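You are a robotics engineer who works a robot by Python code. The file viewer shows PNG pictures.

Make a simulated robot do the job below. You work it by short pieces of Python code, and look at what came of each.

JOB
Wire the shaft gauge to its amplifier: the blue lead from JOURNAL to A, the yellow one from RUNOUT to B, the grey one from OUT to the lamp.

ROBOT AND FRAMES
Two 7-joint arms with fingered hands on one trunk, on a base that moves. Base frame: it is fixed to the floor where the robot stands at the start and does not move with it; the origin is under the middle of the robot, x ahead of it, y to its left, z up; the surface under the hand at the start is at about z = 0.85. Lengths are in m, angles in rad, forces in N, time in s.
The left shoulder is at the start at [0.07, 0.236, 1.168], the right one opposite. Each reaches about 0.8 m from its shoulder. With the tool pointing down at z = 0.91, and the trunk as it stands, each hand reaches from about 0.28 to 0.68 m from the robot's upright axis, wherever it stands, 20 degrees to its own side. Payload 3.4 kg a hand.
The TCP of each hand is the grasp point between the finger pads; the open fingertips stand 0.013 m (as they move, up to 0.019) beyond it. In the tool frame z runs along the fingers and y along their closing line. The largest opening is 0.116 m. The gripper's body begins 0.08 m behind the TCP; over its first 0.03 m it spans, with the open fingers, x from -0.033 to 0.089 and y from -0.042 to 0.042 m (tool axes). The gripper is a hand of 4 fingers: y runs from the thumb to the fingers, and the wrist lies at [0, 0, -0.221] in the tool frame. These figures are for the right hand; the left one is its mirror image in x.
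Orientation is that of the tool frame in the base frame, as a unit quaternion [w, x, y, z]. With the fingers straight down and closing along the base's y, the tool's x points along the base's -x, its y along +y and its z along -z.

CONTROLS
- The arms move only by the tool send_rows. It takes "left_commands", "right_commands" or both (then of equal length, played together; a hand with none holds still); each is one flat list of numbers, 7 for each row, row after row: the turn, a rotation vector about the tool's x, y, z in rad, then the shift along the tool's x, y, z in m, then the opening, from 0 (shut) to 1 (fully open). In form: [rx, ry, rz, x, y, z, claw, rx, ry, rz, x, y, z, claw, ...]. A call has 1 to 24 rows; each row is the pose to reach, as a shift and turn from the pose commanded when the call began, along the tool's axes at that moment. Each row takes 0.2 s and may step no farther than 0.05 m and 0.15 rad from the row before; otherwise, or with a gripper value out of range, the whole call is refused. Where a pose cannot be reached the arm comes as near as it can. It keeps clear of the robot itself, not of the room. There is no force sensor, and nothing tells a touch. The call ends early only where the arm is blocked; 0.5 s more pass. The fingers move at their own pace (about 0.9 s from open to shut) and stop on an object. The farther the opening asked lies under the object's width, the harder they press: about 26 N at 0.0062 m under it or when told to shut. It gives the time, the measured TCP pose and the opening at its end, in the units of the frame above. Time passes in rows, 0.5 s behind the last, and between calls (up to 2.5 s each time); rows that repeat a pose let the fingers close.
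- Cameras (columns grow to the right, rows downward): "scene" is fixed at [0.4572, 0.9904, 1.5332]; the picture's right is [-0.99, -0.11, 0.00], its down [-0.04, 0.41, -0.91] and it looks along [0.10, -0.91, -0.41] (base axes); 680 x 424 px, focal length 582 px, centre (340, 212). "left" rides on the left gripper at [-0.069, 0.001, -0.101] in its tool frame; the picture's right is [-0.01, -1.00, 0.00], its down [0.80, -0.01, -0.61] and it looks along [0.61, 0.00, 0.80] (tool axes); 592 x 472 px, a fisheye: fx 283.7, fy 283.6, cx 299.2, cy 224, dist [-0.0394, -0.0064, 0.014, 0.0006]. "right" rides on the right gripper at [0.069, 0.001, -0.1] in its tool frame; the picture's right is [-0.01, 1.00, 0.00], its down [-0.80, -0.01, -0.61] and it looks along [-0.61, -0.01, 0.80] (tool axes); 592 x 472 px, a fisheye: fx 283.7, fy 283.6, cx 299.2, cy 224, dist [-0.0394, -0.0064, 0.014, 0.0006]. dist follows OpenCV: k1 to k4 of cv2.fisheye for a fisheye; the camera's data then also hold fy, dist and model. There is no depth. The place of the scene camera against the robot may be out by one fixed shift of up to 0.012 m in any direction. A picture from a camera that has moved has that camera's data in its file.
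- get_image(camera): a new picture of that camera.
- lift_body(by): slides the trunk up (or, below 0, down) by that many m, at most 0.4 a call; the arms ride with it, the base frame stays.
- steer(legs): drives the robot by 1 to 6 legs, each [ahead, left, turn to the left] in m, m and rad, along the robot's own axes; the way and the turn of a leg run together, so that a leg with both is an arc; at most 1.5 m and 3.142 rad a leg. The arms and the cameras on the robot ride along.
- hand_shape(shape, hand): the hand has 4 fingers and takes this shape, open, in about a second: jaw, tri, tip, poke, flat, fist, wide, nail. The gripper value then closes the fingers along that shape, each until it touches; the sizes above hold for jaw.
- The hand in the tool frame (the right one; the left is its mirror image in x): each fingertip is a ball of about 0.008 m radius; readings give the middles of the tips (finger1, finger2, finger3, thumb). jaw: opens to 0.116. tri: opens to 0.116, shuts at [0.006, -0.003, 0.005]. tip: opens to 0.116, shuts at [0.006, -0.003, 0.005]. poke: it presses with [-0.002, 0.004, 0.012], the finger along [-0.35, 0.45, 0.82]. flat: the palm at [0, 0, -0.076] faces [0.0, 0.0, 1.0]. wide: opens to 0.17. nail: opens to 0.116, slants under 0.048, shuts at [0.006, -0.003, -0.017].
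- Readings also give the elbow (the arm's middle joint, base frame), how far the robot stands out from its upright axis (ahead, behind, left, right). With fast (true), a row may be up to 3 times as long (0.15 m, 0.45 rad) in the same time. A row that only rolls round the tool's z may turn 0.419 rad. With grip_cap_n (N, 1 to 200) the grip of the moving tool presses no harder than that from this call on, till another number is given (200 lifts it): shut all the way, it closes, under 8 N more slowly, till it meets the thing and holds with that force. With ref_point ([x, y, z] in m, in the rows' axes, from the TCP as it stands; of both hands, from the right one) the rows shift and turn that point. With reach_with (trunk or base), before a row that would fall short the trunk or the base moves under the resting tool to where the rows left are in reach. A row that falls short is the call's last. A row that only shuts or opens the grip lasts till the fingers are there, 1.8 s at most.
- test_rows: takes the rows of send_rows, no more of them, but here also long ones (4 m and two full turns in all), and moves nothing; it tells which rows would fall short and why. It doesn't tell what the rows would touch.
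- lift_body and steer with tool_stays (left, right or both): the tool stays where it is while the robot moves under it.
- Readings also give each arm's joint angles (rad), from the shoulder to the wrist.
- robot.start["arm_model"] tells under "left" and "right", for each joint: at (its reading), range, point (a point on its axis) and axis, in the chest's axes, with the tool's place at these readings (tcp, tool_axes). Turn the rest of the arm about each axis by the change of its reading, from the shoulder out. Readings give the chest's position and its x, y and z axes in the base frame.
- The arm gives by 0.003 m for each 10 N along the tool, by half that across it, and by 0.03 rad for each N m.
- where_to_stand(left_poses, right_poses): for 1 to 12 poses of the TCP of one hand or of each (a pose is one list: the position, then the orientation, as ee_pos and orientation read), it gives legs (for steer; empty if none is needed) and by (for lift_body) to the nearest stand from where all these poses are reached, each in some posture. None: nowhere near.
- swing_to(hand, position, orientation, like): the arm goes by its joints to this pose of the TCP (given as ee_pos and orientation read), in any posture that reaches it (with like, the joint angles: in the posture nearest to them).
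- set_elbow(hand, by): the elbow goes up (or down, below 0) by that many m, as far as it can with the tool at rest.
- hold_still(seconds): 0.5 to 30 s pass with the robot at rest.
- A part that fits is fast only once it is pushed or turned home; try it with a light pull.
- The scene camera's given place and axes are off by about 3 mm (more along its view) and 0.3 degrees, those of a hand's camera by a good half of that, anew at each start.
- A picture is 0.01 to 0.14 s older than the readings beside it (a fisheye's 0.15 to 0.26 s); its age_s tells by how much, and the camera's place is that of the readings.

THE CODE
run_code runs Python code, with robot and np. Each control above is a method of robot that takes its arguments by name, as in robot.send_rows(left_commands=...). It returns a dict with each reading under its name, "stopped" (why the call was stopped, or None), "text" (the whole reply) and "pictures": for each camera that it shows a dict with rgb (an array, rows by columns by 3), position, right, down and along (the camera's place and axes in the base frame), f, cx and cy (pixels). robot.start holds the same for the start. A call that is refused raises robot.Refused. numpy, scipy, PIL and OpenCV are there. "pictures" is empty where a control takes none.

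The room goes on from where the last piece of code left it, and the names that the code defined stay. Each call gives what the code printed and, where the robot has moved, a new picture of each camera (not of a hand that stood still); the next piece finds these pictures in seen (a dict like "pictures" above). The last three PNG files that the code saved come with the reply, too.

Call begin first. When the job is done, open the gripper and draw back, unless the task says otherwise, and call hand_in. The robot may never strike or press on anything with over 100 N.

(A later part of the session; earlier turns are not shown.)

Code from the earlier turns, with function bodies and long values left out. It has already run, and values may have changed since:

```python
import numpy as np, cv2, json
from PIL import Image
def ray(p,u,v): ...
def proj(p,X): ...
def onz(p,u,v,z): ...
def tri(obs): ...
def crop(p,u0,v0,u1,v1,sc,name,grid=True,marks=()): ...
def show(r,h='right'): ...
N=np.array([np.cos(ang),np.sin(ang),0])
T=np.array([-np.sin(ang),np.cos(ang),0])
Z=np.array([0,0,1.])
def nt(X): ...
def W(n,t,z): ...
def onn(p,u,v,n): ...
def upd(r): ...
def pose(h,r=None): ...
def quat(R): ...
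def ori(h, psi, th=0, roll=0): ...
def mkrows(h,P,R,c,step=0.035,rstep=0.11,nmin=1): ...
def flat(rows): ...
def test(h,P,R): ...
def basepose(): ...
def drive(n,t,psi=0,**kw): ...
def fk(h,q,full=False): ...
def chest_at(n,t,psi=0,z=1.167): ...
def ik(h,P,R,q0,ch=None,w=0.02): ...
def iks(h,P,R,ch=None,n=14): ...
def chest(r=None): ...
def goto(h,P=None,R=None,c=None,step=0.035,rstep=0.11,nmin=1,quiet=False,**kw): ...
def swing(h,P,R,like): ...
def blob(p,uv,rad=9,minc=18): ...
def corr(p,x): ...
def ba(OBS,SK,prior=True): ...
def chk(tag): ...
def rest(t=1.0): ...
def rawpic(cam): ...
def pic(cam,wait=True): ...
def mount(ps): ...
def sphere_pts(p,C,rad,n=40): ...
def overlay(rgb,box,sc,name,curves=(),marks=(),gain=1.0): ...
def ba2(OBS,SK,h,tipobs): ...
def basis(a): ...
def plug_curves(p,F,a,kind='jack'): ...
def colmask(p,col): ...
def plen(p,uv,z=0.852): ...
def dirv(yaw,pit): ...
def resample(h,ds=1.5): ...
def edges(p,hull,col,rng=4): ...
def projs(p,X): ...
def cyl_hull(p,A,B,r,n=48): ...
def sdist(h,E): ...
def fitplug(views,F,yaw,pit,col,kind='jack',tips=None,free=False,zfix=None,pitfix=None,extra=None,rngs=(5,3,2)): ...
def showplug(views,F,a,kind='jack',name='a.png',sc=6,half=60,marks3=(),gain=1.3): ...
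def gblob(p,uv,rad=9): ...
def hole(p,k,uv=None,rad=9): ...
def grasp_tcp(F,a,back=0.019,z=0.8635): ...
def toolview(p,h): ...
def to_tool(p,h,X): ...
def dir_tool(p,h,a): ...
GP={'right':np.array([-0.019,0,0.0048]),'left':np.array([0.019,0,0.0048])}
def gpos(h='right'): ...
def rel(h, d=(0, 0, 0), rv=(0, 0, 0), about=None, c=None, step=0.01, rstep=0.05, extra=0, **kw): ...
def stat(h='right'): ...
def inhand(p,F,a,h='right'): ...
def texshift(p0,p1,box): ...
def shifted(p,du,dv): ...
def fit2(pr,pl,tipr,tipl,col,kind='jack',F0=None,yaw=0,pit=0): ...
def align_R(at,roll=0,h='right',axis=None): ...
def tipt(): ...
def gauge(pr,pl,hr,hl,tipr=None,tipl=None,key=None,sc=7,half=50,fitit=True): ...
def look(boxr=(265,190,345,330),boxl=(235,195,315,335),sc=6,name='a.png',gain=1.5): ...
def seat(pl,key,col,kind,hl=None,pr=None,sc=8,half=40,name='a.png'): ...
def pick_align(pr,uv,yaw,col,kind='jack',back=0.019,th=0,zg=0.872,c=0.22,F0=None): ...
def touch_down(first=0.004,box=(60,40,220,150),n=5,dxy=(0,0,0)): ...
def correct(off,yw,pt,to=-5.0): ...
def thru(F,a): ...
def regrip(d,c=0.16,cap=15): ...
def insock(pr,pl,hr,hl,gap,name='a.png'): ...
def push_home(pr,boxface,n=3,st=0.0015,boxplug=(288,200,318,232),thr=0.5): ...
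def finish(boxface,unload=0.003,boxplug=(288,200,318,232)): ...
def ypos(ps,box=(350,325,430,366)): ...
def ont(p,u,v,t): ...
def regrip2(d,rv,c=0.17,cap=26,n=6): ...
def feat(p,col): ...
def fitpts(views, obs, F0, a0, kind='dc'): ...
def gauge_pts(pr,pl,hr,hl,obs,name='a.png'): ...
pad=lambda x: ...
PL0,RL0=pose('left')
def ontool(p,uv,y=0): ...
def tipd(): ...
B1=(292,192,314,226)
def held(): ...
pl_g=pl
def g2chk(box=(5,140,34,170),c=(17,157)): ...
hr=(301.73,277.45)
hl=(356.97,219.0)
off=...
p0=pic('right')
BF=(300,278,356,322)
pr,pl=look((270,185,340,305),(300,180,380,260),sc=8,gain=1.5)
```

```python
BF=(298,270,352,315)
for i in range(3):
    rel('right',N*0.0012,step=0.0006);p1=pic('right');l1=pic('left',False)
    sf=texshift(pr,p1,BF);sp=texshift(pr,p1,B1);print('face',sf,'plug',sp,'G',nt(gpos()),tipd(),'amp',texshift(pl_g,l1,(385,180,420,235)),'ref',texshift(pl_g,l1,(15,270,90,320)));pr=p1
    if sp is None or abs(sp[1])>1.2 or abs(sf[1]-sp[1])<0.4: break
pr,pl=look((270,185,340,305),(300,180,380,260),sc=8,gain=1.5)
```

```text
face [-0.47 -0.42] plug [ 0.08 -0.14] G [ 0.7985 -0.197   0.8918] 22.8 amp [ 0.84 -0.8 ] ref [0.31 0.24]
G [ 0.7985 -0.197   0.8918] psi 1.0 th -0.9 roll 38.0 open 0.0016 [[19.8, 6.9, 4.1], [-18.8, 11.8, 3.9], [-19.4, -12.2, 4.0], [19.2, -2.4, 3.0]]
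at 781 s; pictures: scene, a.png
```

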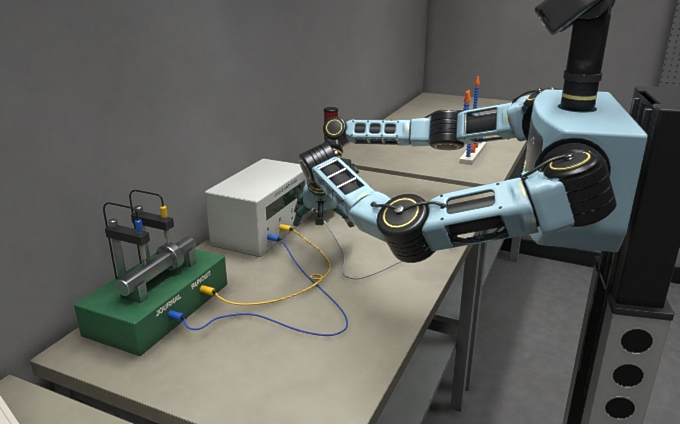

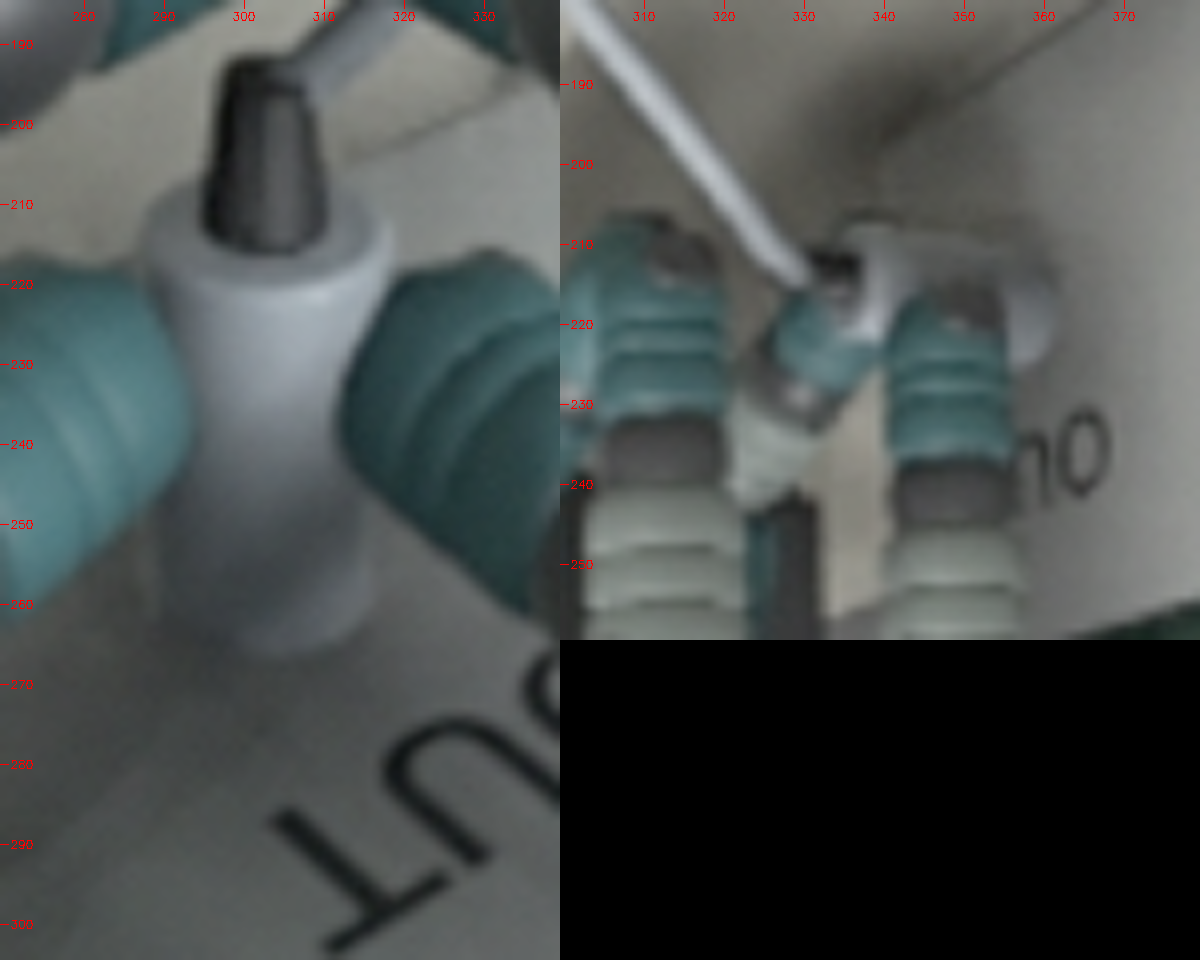

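```python
rel('right',N*0.0012,step=0.0006);p1=pic('right')
print('face',texshift(pr,p1,BF),'plug',texshift(pr,p1,B1),'G',nt(gpos()))
rel('right',-N*0.005,step=0.001);stat()
rel('right',c=0.0,extra=3,grip_cap_n=1.5);p0=pic('right');l0=pic('left',False)
rel('right',-N*0.003,step=0.001);p1=pic('right');l1=pic('left',False)
print('light pull: face',texshift(p0,p1,BF),'plug',texshift(p0,p1,B1),'left view plug front',texshift(l0,l1,(355,208,366,228)))
rel('right',c=0.25,extra=1,grip_cap_n=26)
_,Rr=pose('right')
rel('right',-N*0.012-Rr[:,2]*0.035,step=0.008)
pr=pic('right');pl=pic('left',False)
seat(pl,'OUT','grey','dc',hl=(357.1,219.0),pr=pr,sc=9)
g2chk();print('amp',texshift(pl_g,pl,(385,180,420,235)))
```

```text
face [ 0.17 -1.33] plug [-0.19 -0.43] G [ 0.7995 -0.1964  0.8919]
G [ 0.7989 -0.1965  0.8921] psi 0.9 th -0.6 roll 37.9 open 0.0016 [[19.8, 6.9, 4.1], [-18.8, 11.3, 3.3], [-19.4, -12.2, 4.0], [19.2, -2.4, 3.0]]
light pull: face [-0.04  3.39] plug [0.07 1.99] left view plug front [-0.45 -0.14]
  g2 shift px [-0.51 -0.14] [ 0.4117 -0.2307  0.857 ]
amp [-0.02 -0.05]
at 792 s; pictures: scene, right, a.png
```

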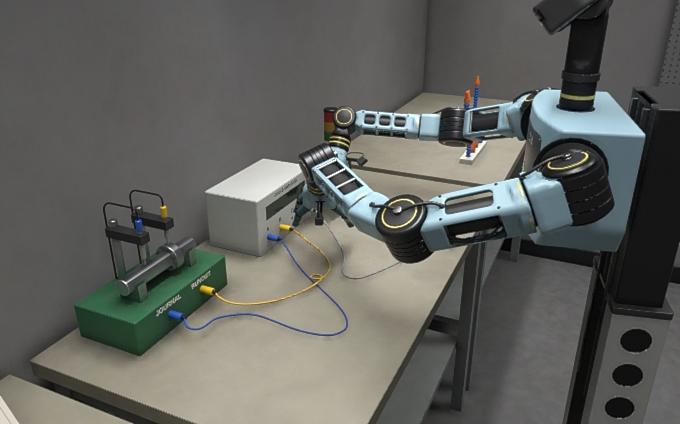

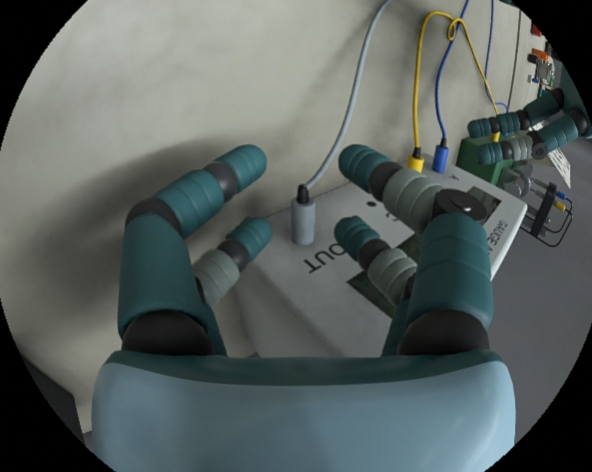

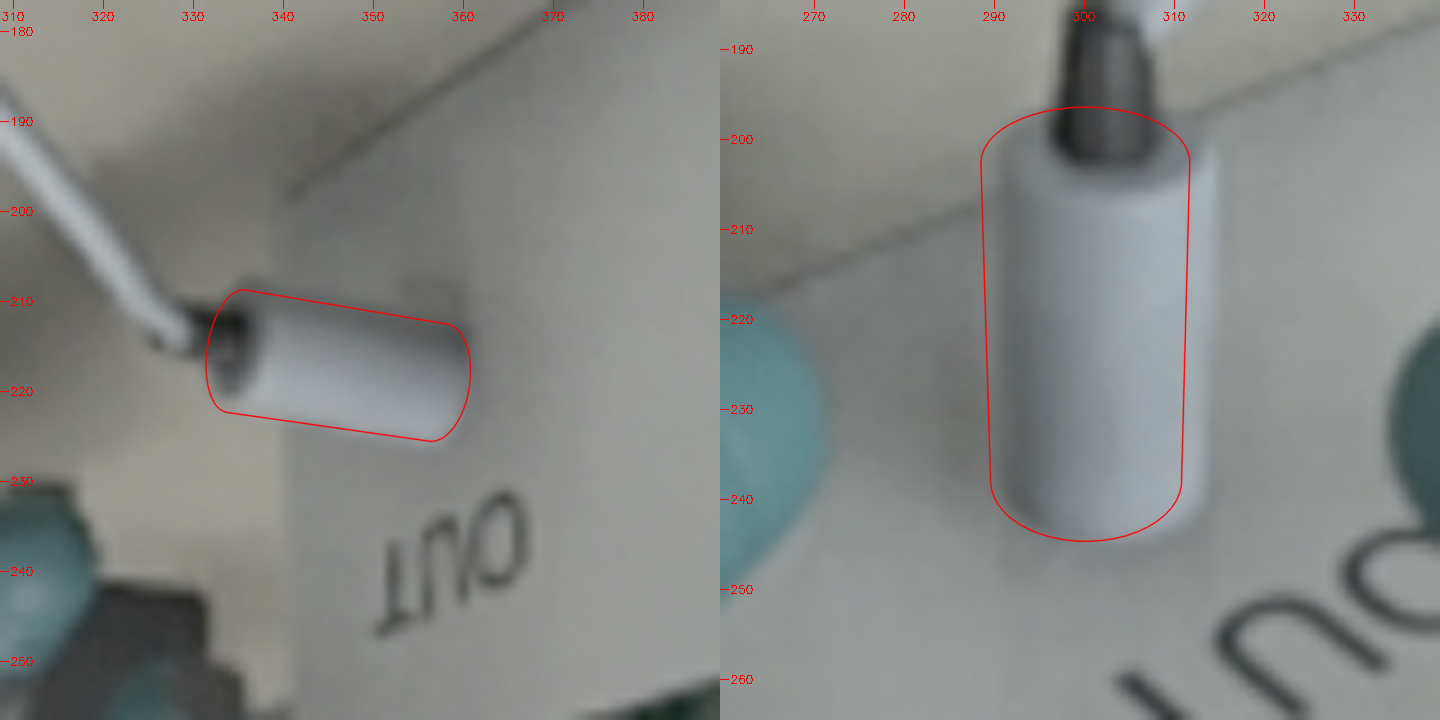

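```python
ims=[overlay(p['rgb'],(345,200,375,250),14,None,gain=1.7) for p in (l0,l1,pl)]
Image.fromarray(np.hstack(ims)).save('a.png')
for p in (l0,l1,pl):
    g=p['rgb'].astype(float).mean(2);print(np.round(g[217:223,355:366].mean(0)), np.round(g[233:240,362:371].mean(0)))
```

```text
[37. 58. 63. 61. 58. 56. 51. 53. 57. 61. 63.] [39. 43. 57. 57. 35. 45. 66. 74. 76.]
[60. 59. 58. 57. 55. 51. 49. 51. 55. 58. 60.] [38. 50. 57. 51. 34. 50. 70. 72. 75.]
[93. 91. 88. 85. 79. 72. 68. 71. 76. 80. 82.] [ 63.  76.  88.  81.  51.  68.  97.  99. 100.]
at 792 s; pictures: a.png
```

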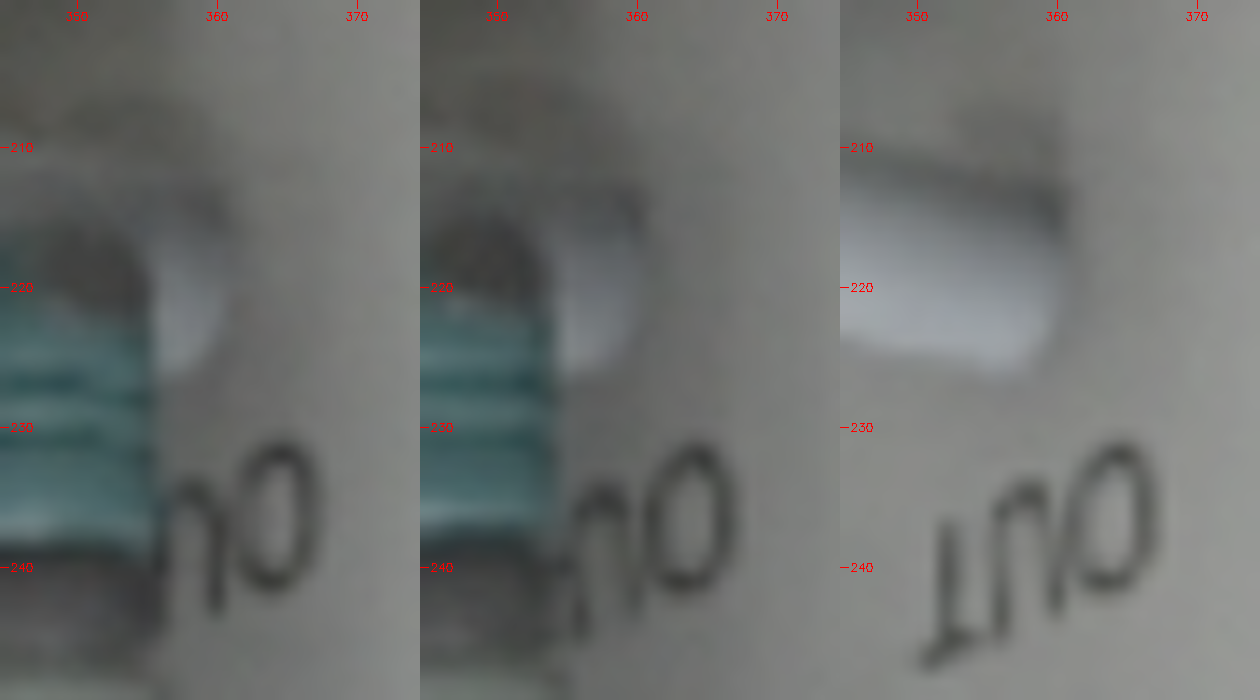

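```python
rel('right',-N*0.02+Z*0.04-T*0.02,step=0.02)
goto('left',W(0.65,-0.02,0.99),RL0)
goto('left',W(0.58,0.09,1.04),ori('left',-50,20))
Rn=ori('right',0,0,0)
goto('right',W(0.66,-0.27,1.0),Rn,c=0.25)
pr=pic('right');stat()
```

```text
left at [ 0.6511 -0.0208  0.9917] err mm [ 1.1 -0.8  1.7] rot err deg 0.36 open 0.1161 q [ 1.17  0.33 -1.07  1.47 -1.76  1.3   1.16]
left at [0.5807 0.0925 1.0391] err mm [ 0.7  2.5 -0.9] rot err deg 0.45 open 0.1161 q [ 1.24  0.63 -1.    1.84 -1.75  1.63  1.58]
right at [ 0.6604 -0.2695  1.0014] err mm [0.4 0.5 1.4] rot err deg 0.51 open 0.029 q [ 1.22  1.   -1.02  1.71  1.41 -1.84 -0.72]
G [ 0.6792 -0.2692  0.9971] psi -0.0 th 0.3 roll 0.3 open 0.029 [[19.0, 21.8, 4.0], [-19.1, 22.2, 5.1], [-18.5, -22.7, 4.8], [18.9, -23.4, 4.8]]
at 799 s; pictures: scene, right, left
```

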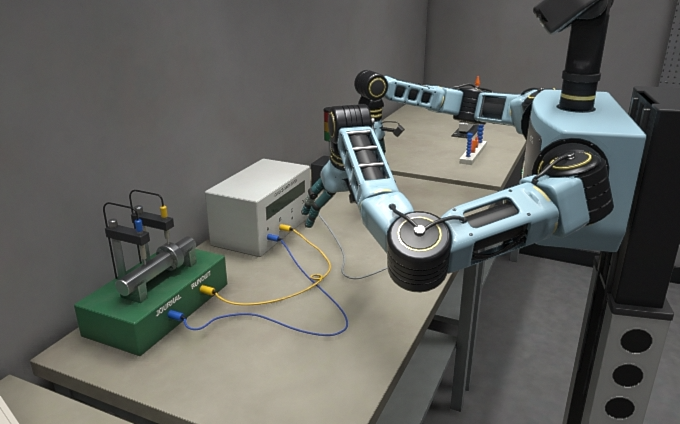

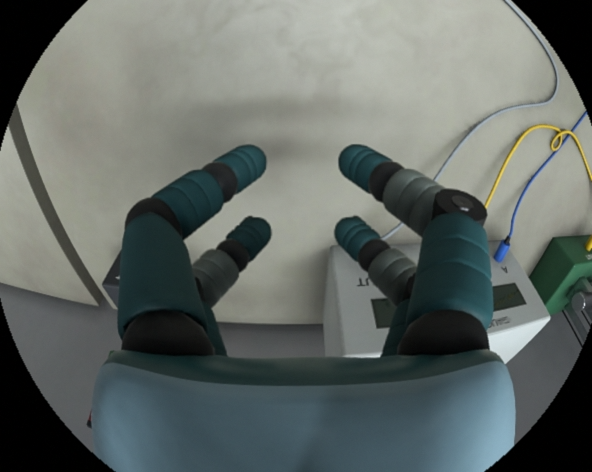

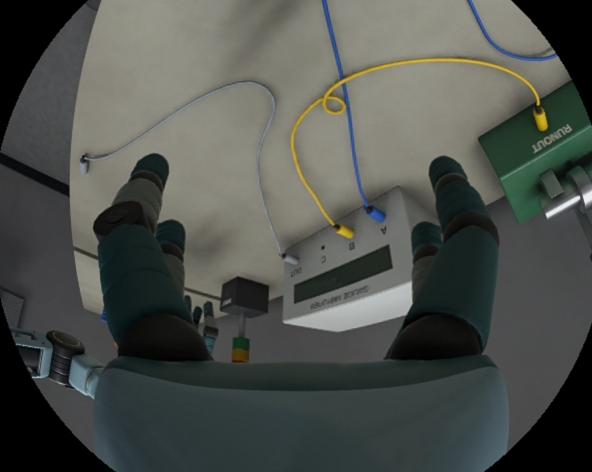

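```python
sc_=seen['scene']
for uv in [(480,237),(440,315),(500,185),(522,135)]: print(uv,nt(onz(sc_,*uv,0.85)))
drive(0.0,-0.08,12)
drive(0.0,-0.32,12)
stat();stat('left')
Rn=ori('right',-80,-9,0)
test('right',W(0.412,-0.225,0.86)-Rn@GP['right'],Rn)
pr=pic('right');pl=pic('left',False)
```

```text
(480, 237) [ 0.356  -0.3096  0.85  ]
(440, 315) [0.3538 0.0828 0.85  ]
(500, 185) [ 0.3778 -0.7075  0.85  ]
(522, 135) [ 0.4001 -1.3069  0.85  ]
base [-0.0016 -0.0766  0.    ] 11.940168474047864 [0.57, 0.263, 0.449, 0.527]
base [ 0.0009 -0.3193  0.    ] 12.11205581258711 [0.569, 0.263, 0.449, 0.528]
G [ 0.5613 -0.5132  0.9979] psi -0.0 th 0.4 roll 0.4 open 0.029 [[19.0, 21.8, 4.0], [-19.1, 22.2, 5.1], [-18.5, -22.7, 4.8], [18.9, -23.4, 4.8]]
G [ 0.4758 -0.1661  1.0418] psi -50.5 th 20.3 roll 0.2 open 0.1161 [[-19.0, 65.3, 5.2], [18.2, 65.7, 4.8], [19.0, -65.8, 4.9], [-19.6, -66.0, 4.5]]
right hand would fall short: row 8 (row 8: the arm would meet the other arm; short by 0.019 m and 0.07 rad; the last pose is in reach with the trunk moved by -0.05 m; with reach_with the robot looks for a place from which the rows are in reach)
right fingertips at the last pose, as now bent (base frame): [[0.348, -0.308, 0.866], [0.343, -0.346, 0.859], [0.298, -0.339, 0.859], [0.303, -0.302, 0.865]]
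at 804 s; pictures: scene, right, left
```

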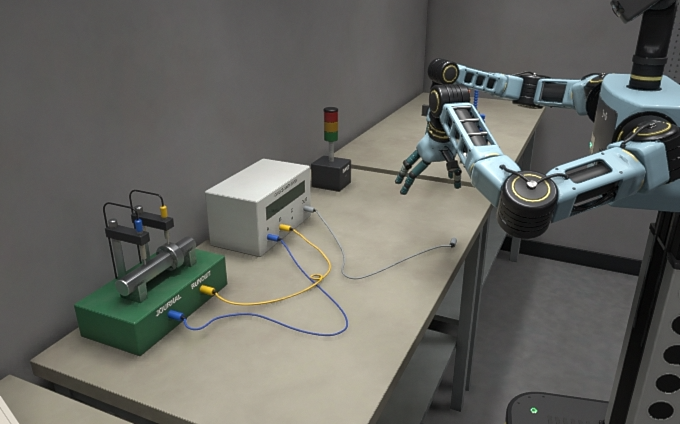

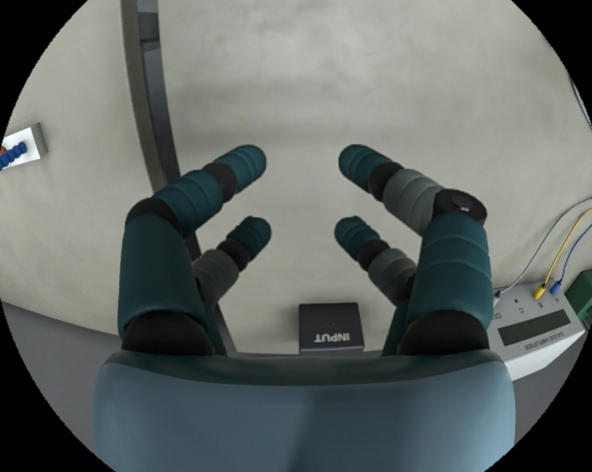

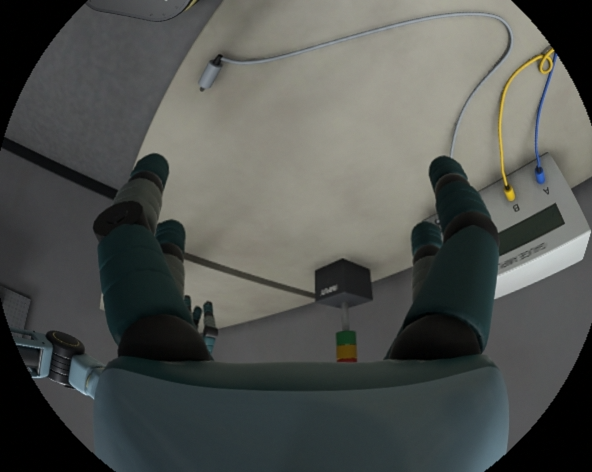

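```python
F2,a2=fitplug([pl],onz(pl,205,85,0.857),np.radians(-80),0,'grey','dc',zfix=0.857,pitfix=0)
goto('left',W(0.50,0.04,1.05),ori('left',-45,20))
yaw2=np.degrees(np.arctan2(a2@T,a2@N))
Rn=ori('right',yaw2,-9,0)
Gt=F2-a2*0.02
test('right',Gt+Z*0.002-Rn@GP['right'],Rn)
goto('right',Gt+Z*0.10-Rn@GP['right'],Rn,c=0.19)
goto('right',Gt+Z*0.04-Rn@GP['right'],Rn)
pr=pic('right');stat()
F,a,d,rv=pick_align(pr,None,yaw2,'grey','dc',back=0.020,th=-9,zg=0.872,F0=F2)
showplug([pr],F,a,'dc',half=55,sc=7,name='a.png')
```

```text
F [ 0.4117 -0.2396  0.857 ] yaw -84.9 pitch 0.0 Lb,rb [0.0275 0.007 ] med res 0.23 [48]
left at [0.5008 0.0434 1.0502] err mm [0.8 3.4 0.2] rot err deg 0.22 open 0.1161 q [ 1.26  0.86 -0.9   1.5  -1.67  1.66  1.13]
every row is in reach
right fingertips at the last pose, as now bent (base frame): [[0.349, -0.308, 0.866], [0.342, -0.344, 0.859], [0.297, -0.334, 0.859], [0.305, -0.297, 0.865]]
right at [ 0.4081 -0.2037  0.9646] err mm [-0.2 -2.  -0.1] rot err deg 0.16 open 0.0219 q [ 1.19  0.27 -1.2   1.74  1.26 -1.72  1.47]
right at [ 0.4072 -0.202   0.9051] err mm [-1.  -0.4  0.4] rot err deg 0.17 open 0.0219 q [ 1.1   0.29 -1.27  1.71  1.16 -1.62  1.44]
G [ 0.4094 -0.2202  0.8969] psi -84.7 th -9.2 roll 0.1 open 0.0219 [[19.4, 17.7, 4.1], [-18.8, 19.9, 3.9], [-19.2, -19.2, 5.0], [18.5, -19.8, 4.3]]
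F [ 0.4127 -0.2399  0.857 ] yaw -85.0 pitch -0.0 Lb,rb [0.0275 0.007 ] med res 0.42 [79]
move [ -0.4   0.9 -25.2] turn [-0.1  0.1 -0.2]
at 813 s; pictures: scene, right, left, a.png
```

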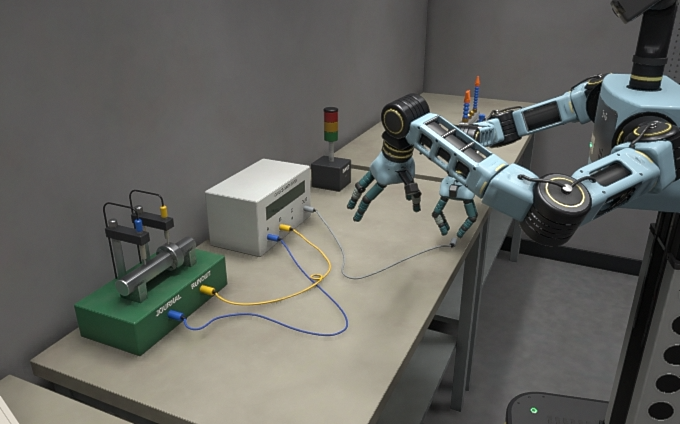

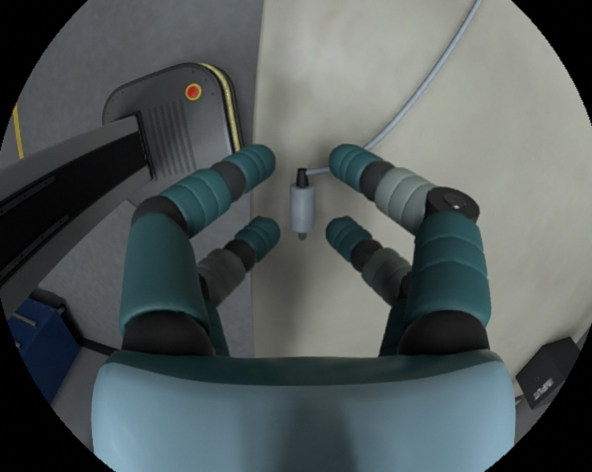

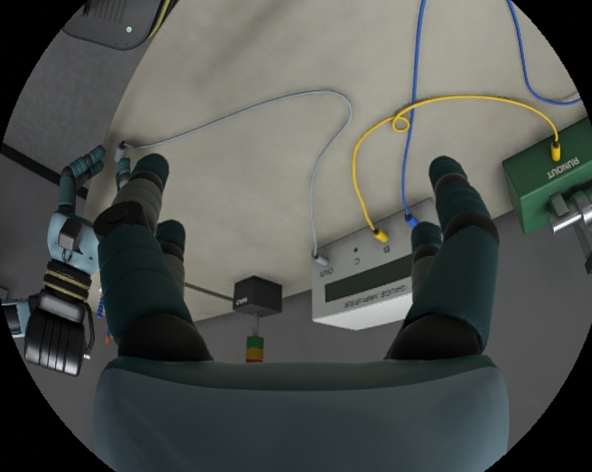

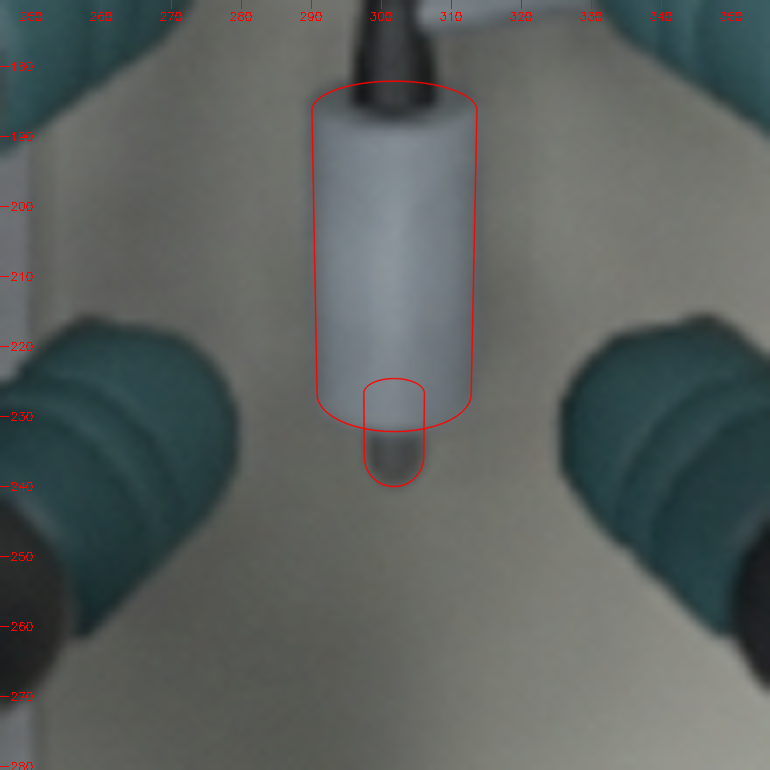

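```python
rel('right',d,rv,step=0.006)
pr=pic('right')
F,a,d,rv=pick_align(pr,None,-85,'grey','dc',back=0.020,th=-9,zg=0.864,F0=F)
rel('right',d,rv,step=0.003);lft=np.cross(Z,a)
p0=pic('right');BP=(286,190,320,282)
rel('right',-Z*(gpos()[2]-0.8605),step=0.002);p0=pic('right')
for i in range(2):
    rel('right',-Z*0.001);p1=pic('right');print('Gz %.4f'%gpos()[2],'plug',texshift(p0,p1,BP));p0=p1
stat()
Image.fromarray(overlay(p1['rgb'],(240,130,370,290),6,None,gain=1.8)).save('a.png')
```

```text
F [ 0.4126 -0.241   0.857 ] yaw -84.2 pitch -0.0 Lb,rb [0.0275 0.007 ] med res 0.6 [86]
move [-0.8 -0.9 -9.3] turn [-0.  -0.   1.2]
Gz 0.8596 plug [-0.74  0.08]
Gz 0.8591 plug [-0.55  0.17]
G [ 0.4092 -0.22    0.8591] psi -83.7 th -8.8 roll 0.0 open 0.0222 [[19.4, 17.7, 4.1], [-19.2, 18.6, 5.2], [-19.6, -18.6, 4.2], [18.5, -19.8, 4.3]]
at 821 s; pictures: scene, right, a.png
```

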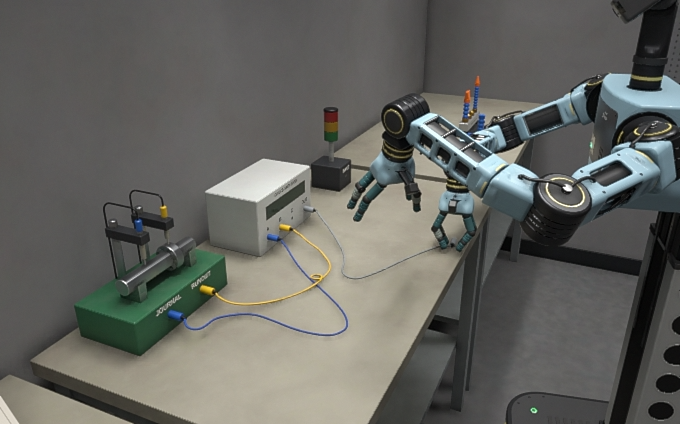

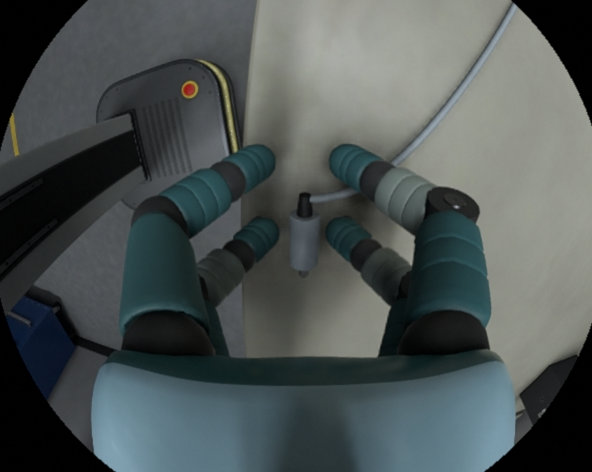

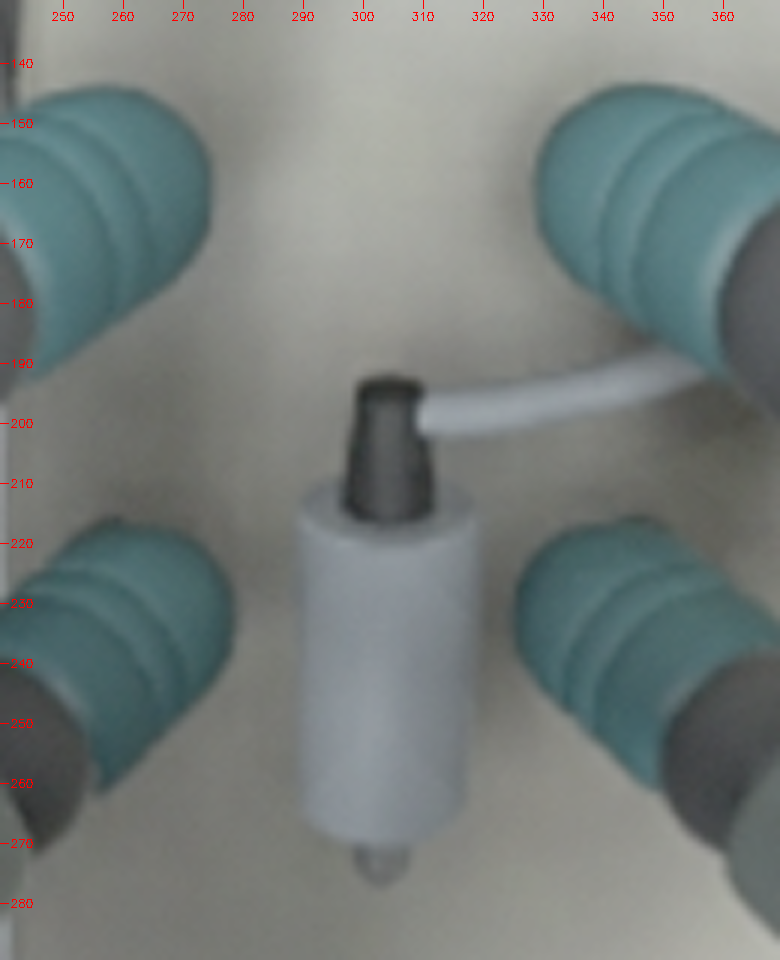

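```python
rel('right',-Z*0.001+lft*0.0006);pA=pic('right');print('Gz %.4f'%gpos()[2],texshift(p1,pA,BP))
B1=(292,192,316,226);B2=(290,255,320,282)
rel('right',c=0.0,extra=4,grip_cap_n=2);pB=pic('right');stat();print('cap2',tipd(),texshift(pA,pB,B1),texshift(pA,pB,B2))
rel('right',c=0.0,extra=3,grip_cap_n=5);pC=pic('right');print('cap5',tipd(),texshift(pB,pC,B1),texshift(pB,pC,B2))
rel('right',c=0.0,extra=3,grip_cap_n=1)
rel('right',(0,0,0),-lft*np.radians(7.8),rstep=0.03)
rel('right',-Z*0.001)
pE=pic('right');stat();print('rot',tipd())
Image.fromarray(np.hstack([overlay(p['rgb'],(265,140,345,285),6,None,gain=1.9) for p in (pA,pC,pE)])).save('a.png')
```

```text
Gz 0.8593 [ 0.24 -0.35]
G [ 0.4087 -0.2207  0.8586] psi -83.9 th -8.7 roll -0.2 open 0.0035 [[19.2, 7.6, 3.6], [-19.3, 14.5, 3.3], [-19.2, -12.9, 4.1], [19.4, -6.8, 3.9]]
cap2 27.4 [-0.93 -0.15] [-0.66  0.18]
cap5 27.4 [-0.15  0.3 ] [0.1  0.57]
G [ 0.4103 -0.2204  0.8585] psi -83.9 th -1.0 roll -0.2 open 0.0039 [[18.9, 8.4, 5.3], [-19.3, 13.7, 5.6], [-19.2, -12.9, 4.1], [18.7, -6.7, 4.3]]
rot 26.6
at 832 s; pictures: scene, right, a.png
```

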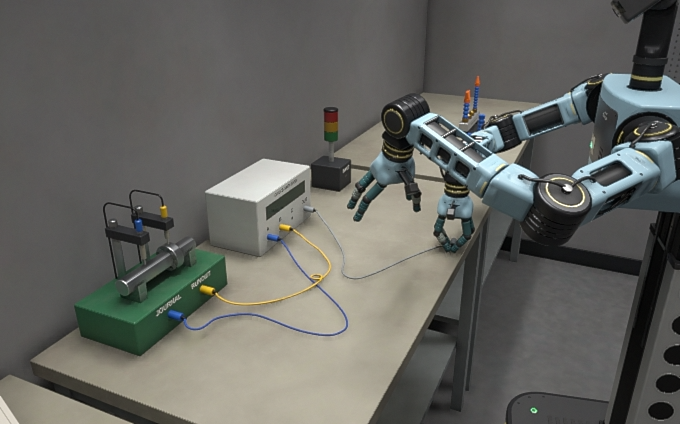

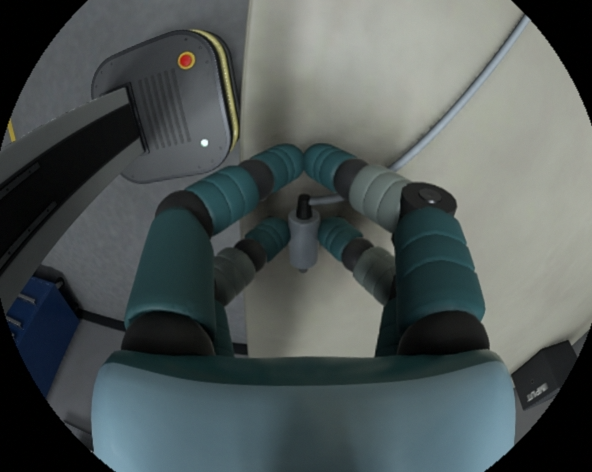

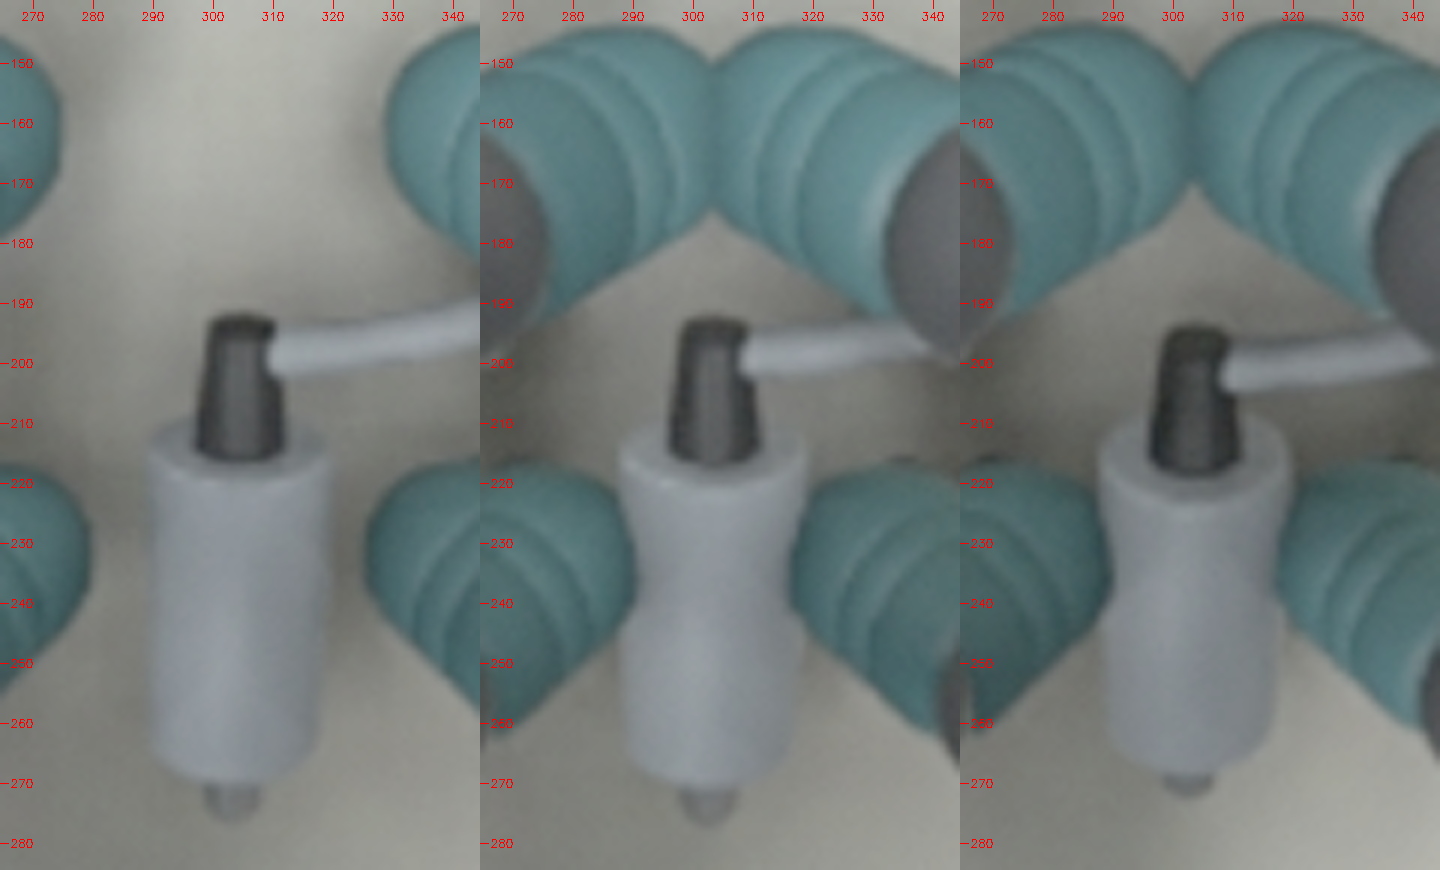

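```python
B1=(292,192,309,226);B2=(290,256,318,276)
rel('right',c=0.0,extra=3,grip_cap_n=5)
rel('right',c=0.0,extra=3,grip_cap_n=12);pG=pic('right');print('cap12',tipd(),texshift(pE,pG,B1),texshift(pE,pG,B2))
rel('right',Z*0.012,step=0.002);pH=pic('right');stat();print('lift',tipd(),texshift(pE,pH,B1),texshift(pE,pH,B2))
pr_g=pH
rel('right',W(0.06,-0.01,0.01),Z*np.radians(15),step=0.008,rstep=0.04);pI=held();stat()
Image.fromarray(np.hstack([overlay(p['rgb'],(275,185,335,285),6,None,gain=1.7) for p in (pE,pG,pH,pI)])).save('a.png')
```

```text
cap12 25.1 [0.72 0.18] [0.88 0.78]
G [ 0.4096 -0.2199  0.8686] psi -83.8 th -1.0 roll -0.2 open 0.0034 [[19.1, 6.6, 4.4], [-19.2, 12.9, 3.7], [-19.2, -12.2, 3.6], [18.4, -4.7, 3.5]]
lift 25.1 [ 0.76 -0.7 ] [0.49 0.29]
  held [0.31 0.59] 25.1
G [ 0.4705 -0.2292  0.8791] psi -69.1 th -1.1 roll 0.1 open 0.0034 [[19.1, 6.6, 4.4], [-19.2, 12.9, 3.7], [-19.2, -12.2, 3.6], [18.4, -4.7, 3.5]]
at 840 s; pictures: scene, right, a.png
```

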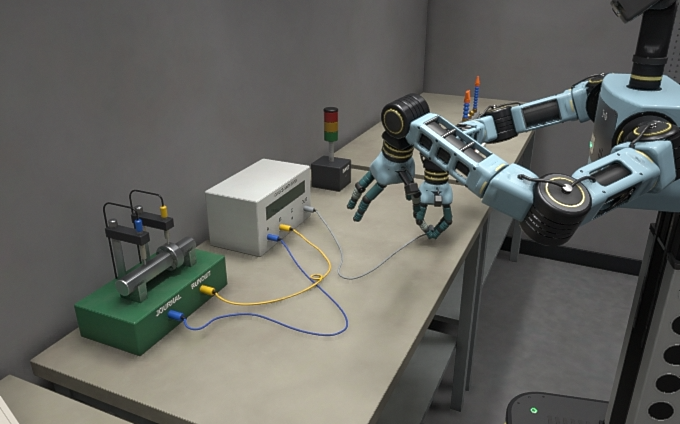

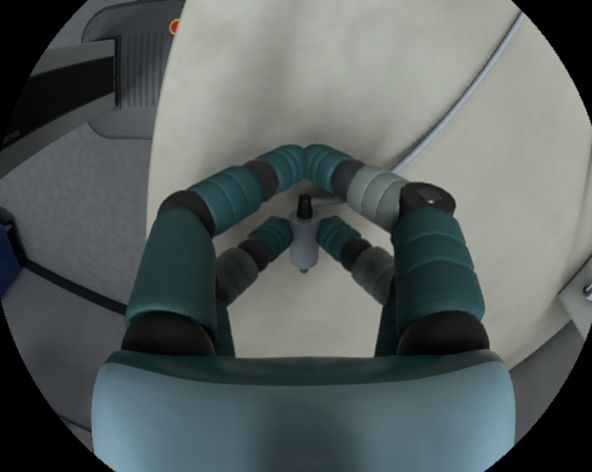

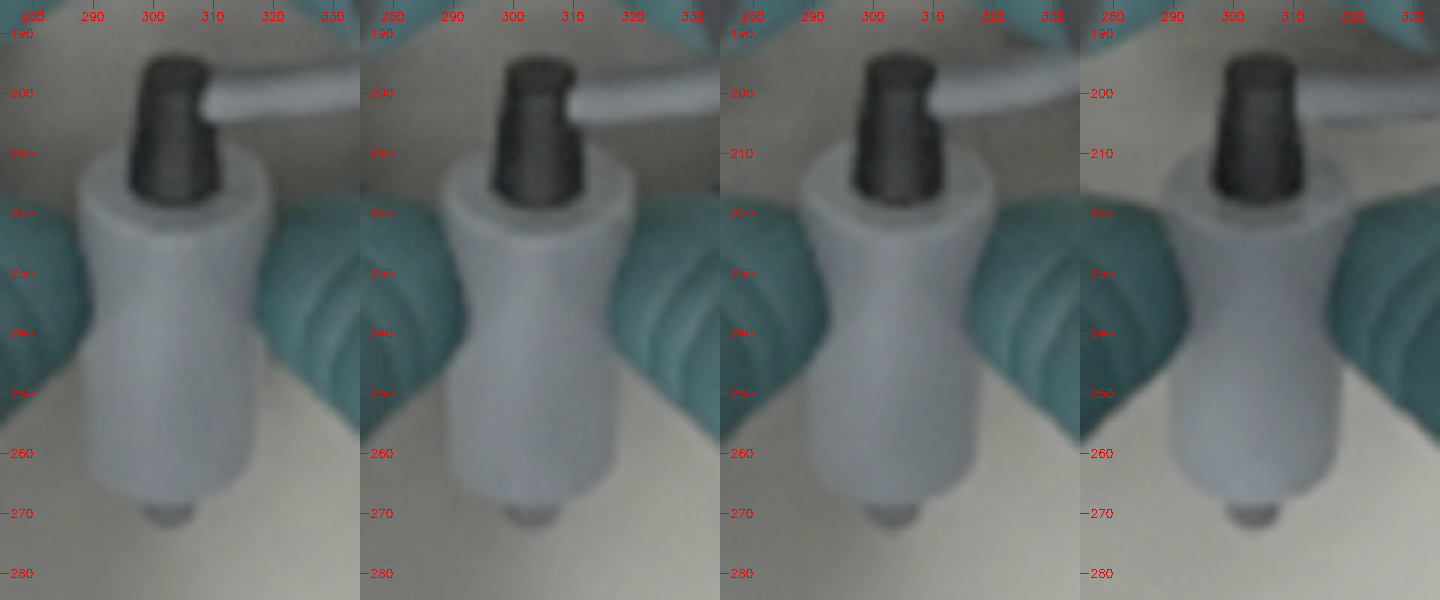

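```python
def gto(n,t,z,psi,th=-1,roll=0,step=0.012,rstep=0.05):
    Rn=ori('right',psi,th,roll);goto('right',W(n,t,z)-Rn@GP['right'],Rn,step=step,rstep=rstep)
gto(0.50,-0.36,0.885,-69);held()
gto(0.56,-0.44,0.888,-40);held()
goto('left',W(0.50,-0.15,1.06),ori('left',-45,20))
pl=pic('left')
```

```text
right at [ 0.4933 -0.3435  0.8915] err mm [ 0.1 -1.1  1.4] rot err deg 0.31 open 0.0034 q [ 1.14  0.61 -1.27  1.69  1.24 -1.64  0.86]
  held [0.27 1.24] 25.1
right at [ 0.5464 -0.4288  0.8913] err mm [ 0.9 -1.  -1.8] rot err deg 0.21 open 0.0034 q [ 1.17  0.78 -1.26  1.58  1.3  -1.59  0.09]
  held [0.21 0.83] 25.1
left at [ 0.4984 -0.1528  1.059 ] err mm [-1.6 -2.8 -1. ] rot err deg 0.05 open 0.1161 q [ 1.32  0.52 -1.02  1.68 -1.78  1.66  1.62]
at 851 s; pictures: scene, right, left
```

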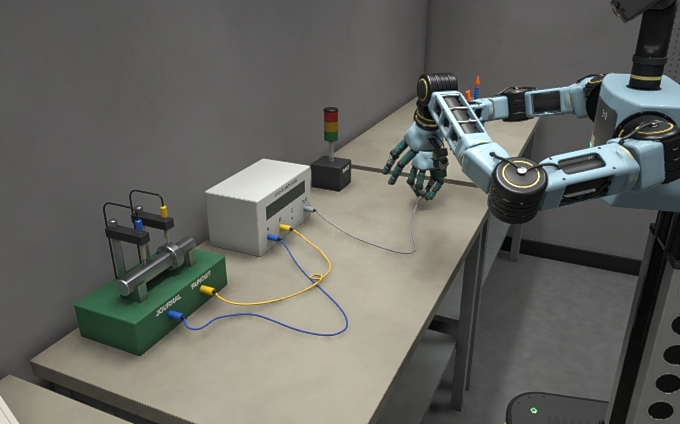

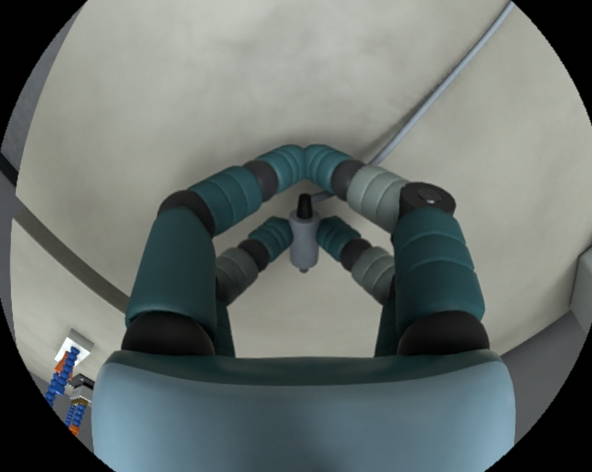

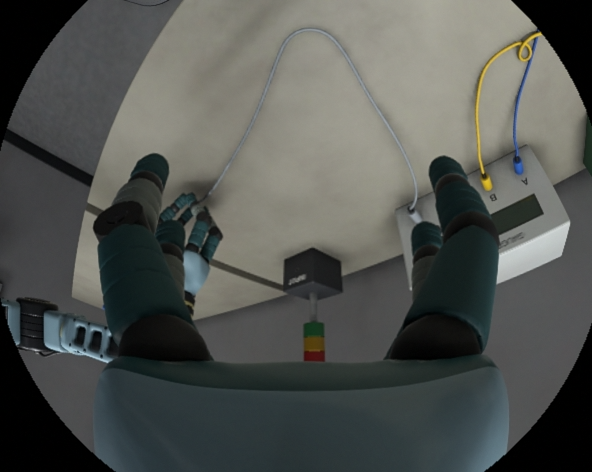

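```python
s_=seen['scene']
Image.fromarray(overlay(s_['rgb'],(390,200,680,424),5,None,gain=2.2)).save('a.png')
for uv in [(452,409),(462,411),(467,384),(512,268),(518,268)]: print(uv,nt(onz(s_,*uv,0.0)))
for uv in [(507,412),(512,398),(525,393),(560,392)]: print('base',uv,nt(onz(s_,*uv,0.18)))
```

```text
(452, 409) [ 0.4359 -0.5917  0.    ]
(462, 411) [ 0.4001 -0.5968  0.    ]
(467, 384) [ 0.4175 -0.7486  0.    ]
(512, 268) [ 0.4126 -1.7467  0.    ]
(518, 268) [ 0.3837 -1.7599  0.    ]
base (507, 412) [ 0.2348 -0.4552  0.18  ]
base (512, 398) [ 0.2311 -0.5275  0.18  ]
base (525, 393) [ 0.1955 -0.5701  0.18  ]
base (560, 392) [ 0.0892 -0.6239  0.18  ]
at 851 s; pictures: a.png
```

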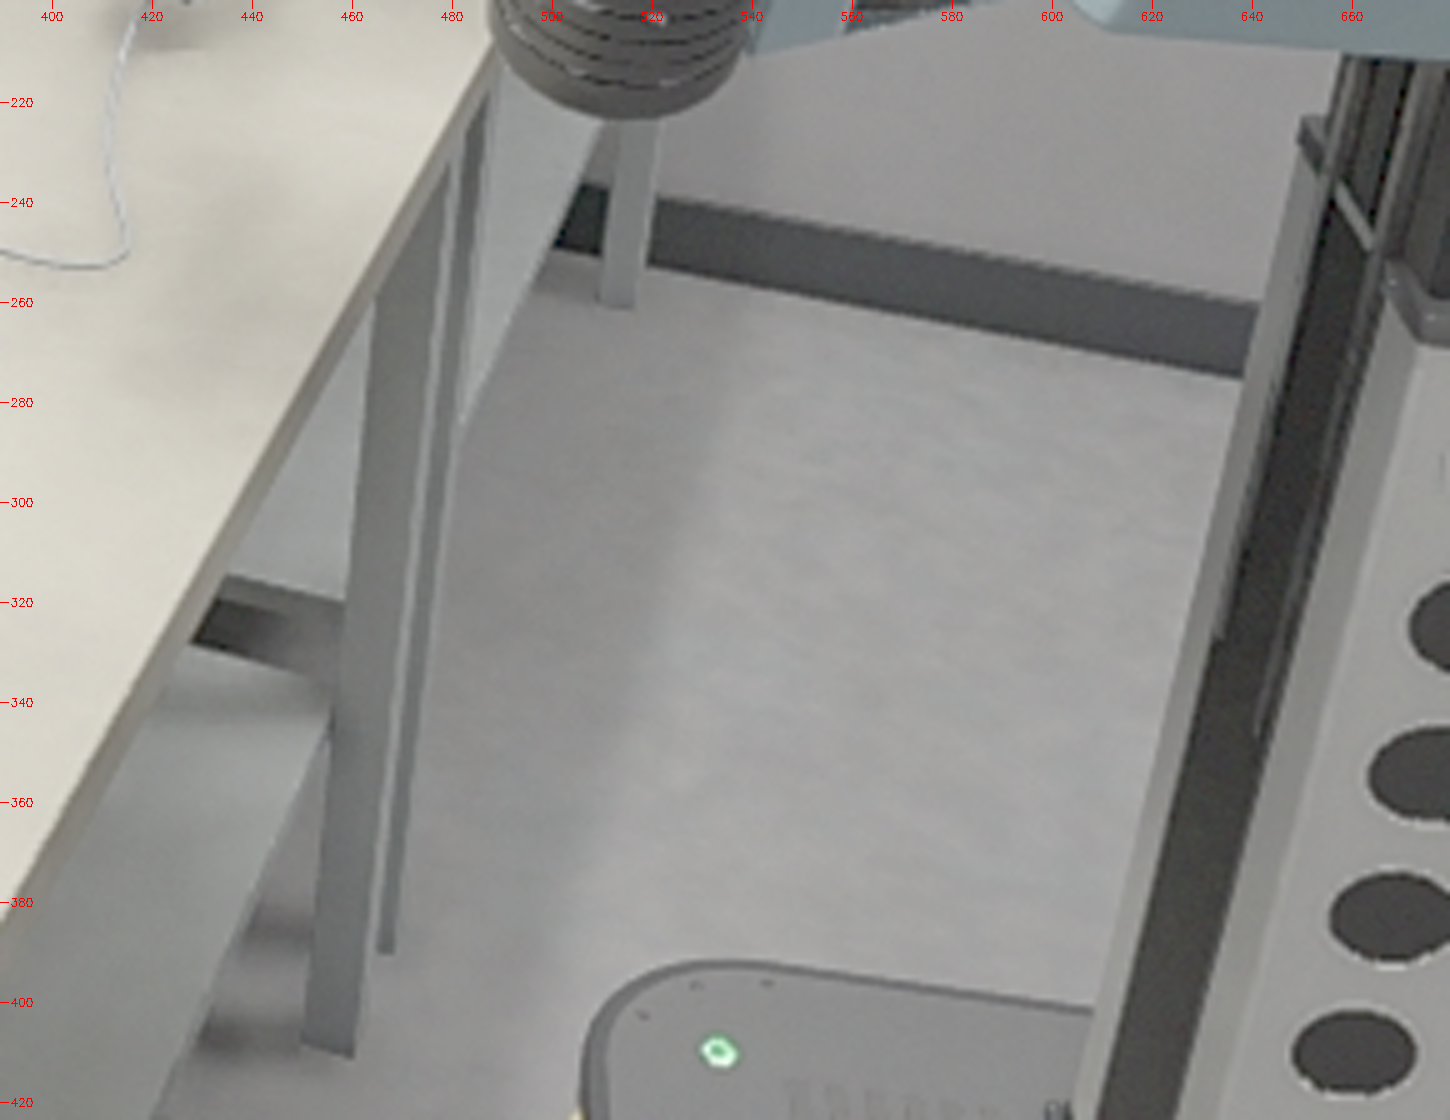

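```python
drive(0.115,-0.325,12);held();stat()
gto(0.72,-0.465,0.89,-10,th=-1);held()
gto(0.755,-0.4723,0.8915,0.3,th=-1);pr=held();stat();stat('left')
RLv=ori('left',-68,35)
test('left',W(0.70,-0.335,0.945),RLv)
```

```text
base [ 0.1116 -0.3274  0.    ] 11.768281135508616 [0.601, 0.263, 0.426, 0.481]
  held [0.11 0.85] 25.1
G [ 0.675  -0.445   0.8844] psi -39.7 th -0.9 roll -0.1 open 0.0034 [[19.1, 6.6, 4.4], [-19.2, 12.9, 3.7], [-19.2, -12.2, 3.6], [18.4, -4.7, 3.5]]
right at [ 0.7008 -0.4614  0.8963] err mm [-0.6  0.3  1.2] rot err deg 0.28 open 0.0034 q [ 1.22  0.75 -1.26  1.39  1.32 -1.59 -0.59]
  held [-0.01  0.48] 25.1
right at [ 0.7355 -0.4722  0.8978] err mm [-0.6  0.2  1.2] rot err deg 0.32 open 0.0034 q [ 1.26  0.66 -1.27  1.16  1.32 -1.58 -0.91]
  held [-0.31  0.1 ] 25.1
G [ 0.7542 -0.4722  0.8926] psi 0.5 th -1.1 roll -0.1 open 0.0034 [[19.1, 6.6, 4.4], [-19.2, 12.9, 3.7], [-19.2, -12.2, 3.6], [18.4, -4.7, 3.5]]
G [ 0.6261 -0.1725  1.0612] psi -45.1 th 20.0 roll -0.0 open 0.1161 [[-19.0, 65.3, 5.2], [18.2, 65.7, 4.8], [19.0, -65.8, 4.9], [-19.6, -66.0, 4.5]]
every row is in reach
left fingertips at the last pose, as now bent (base frame): [[0.493, -0.528, 0.929], [0.495, -0.559, 0.951], [0.627, -0.551, 0.951], [0.625, -0.52, 0.929]]
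at 860 s; pictures: scene, right, left
```

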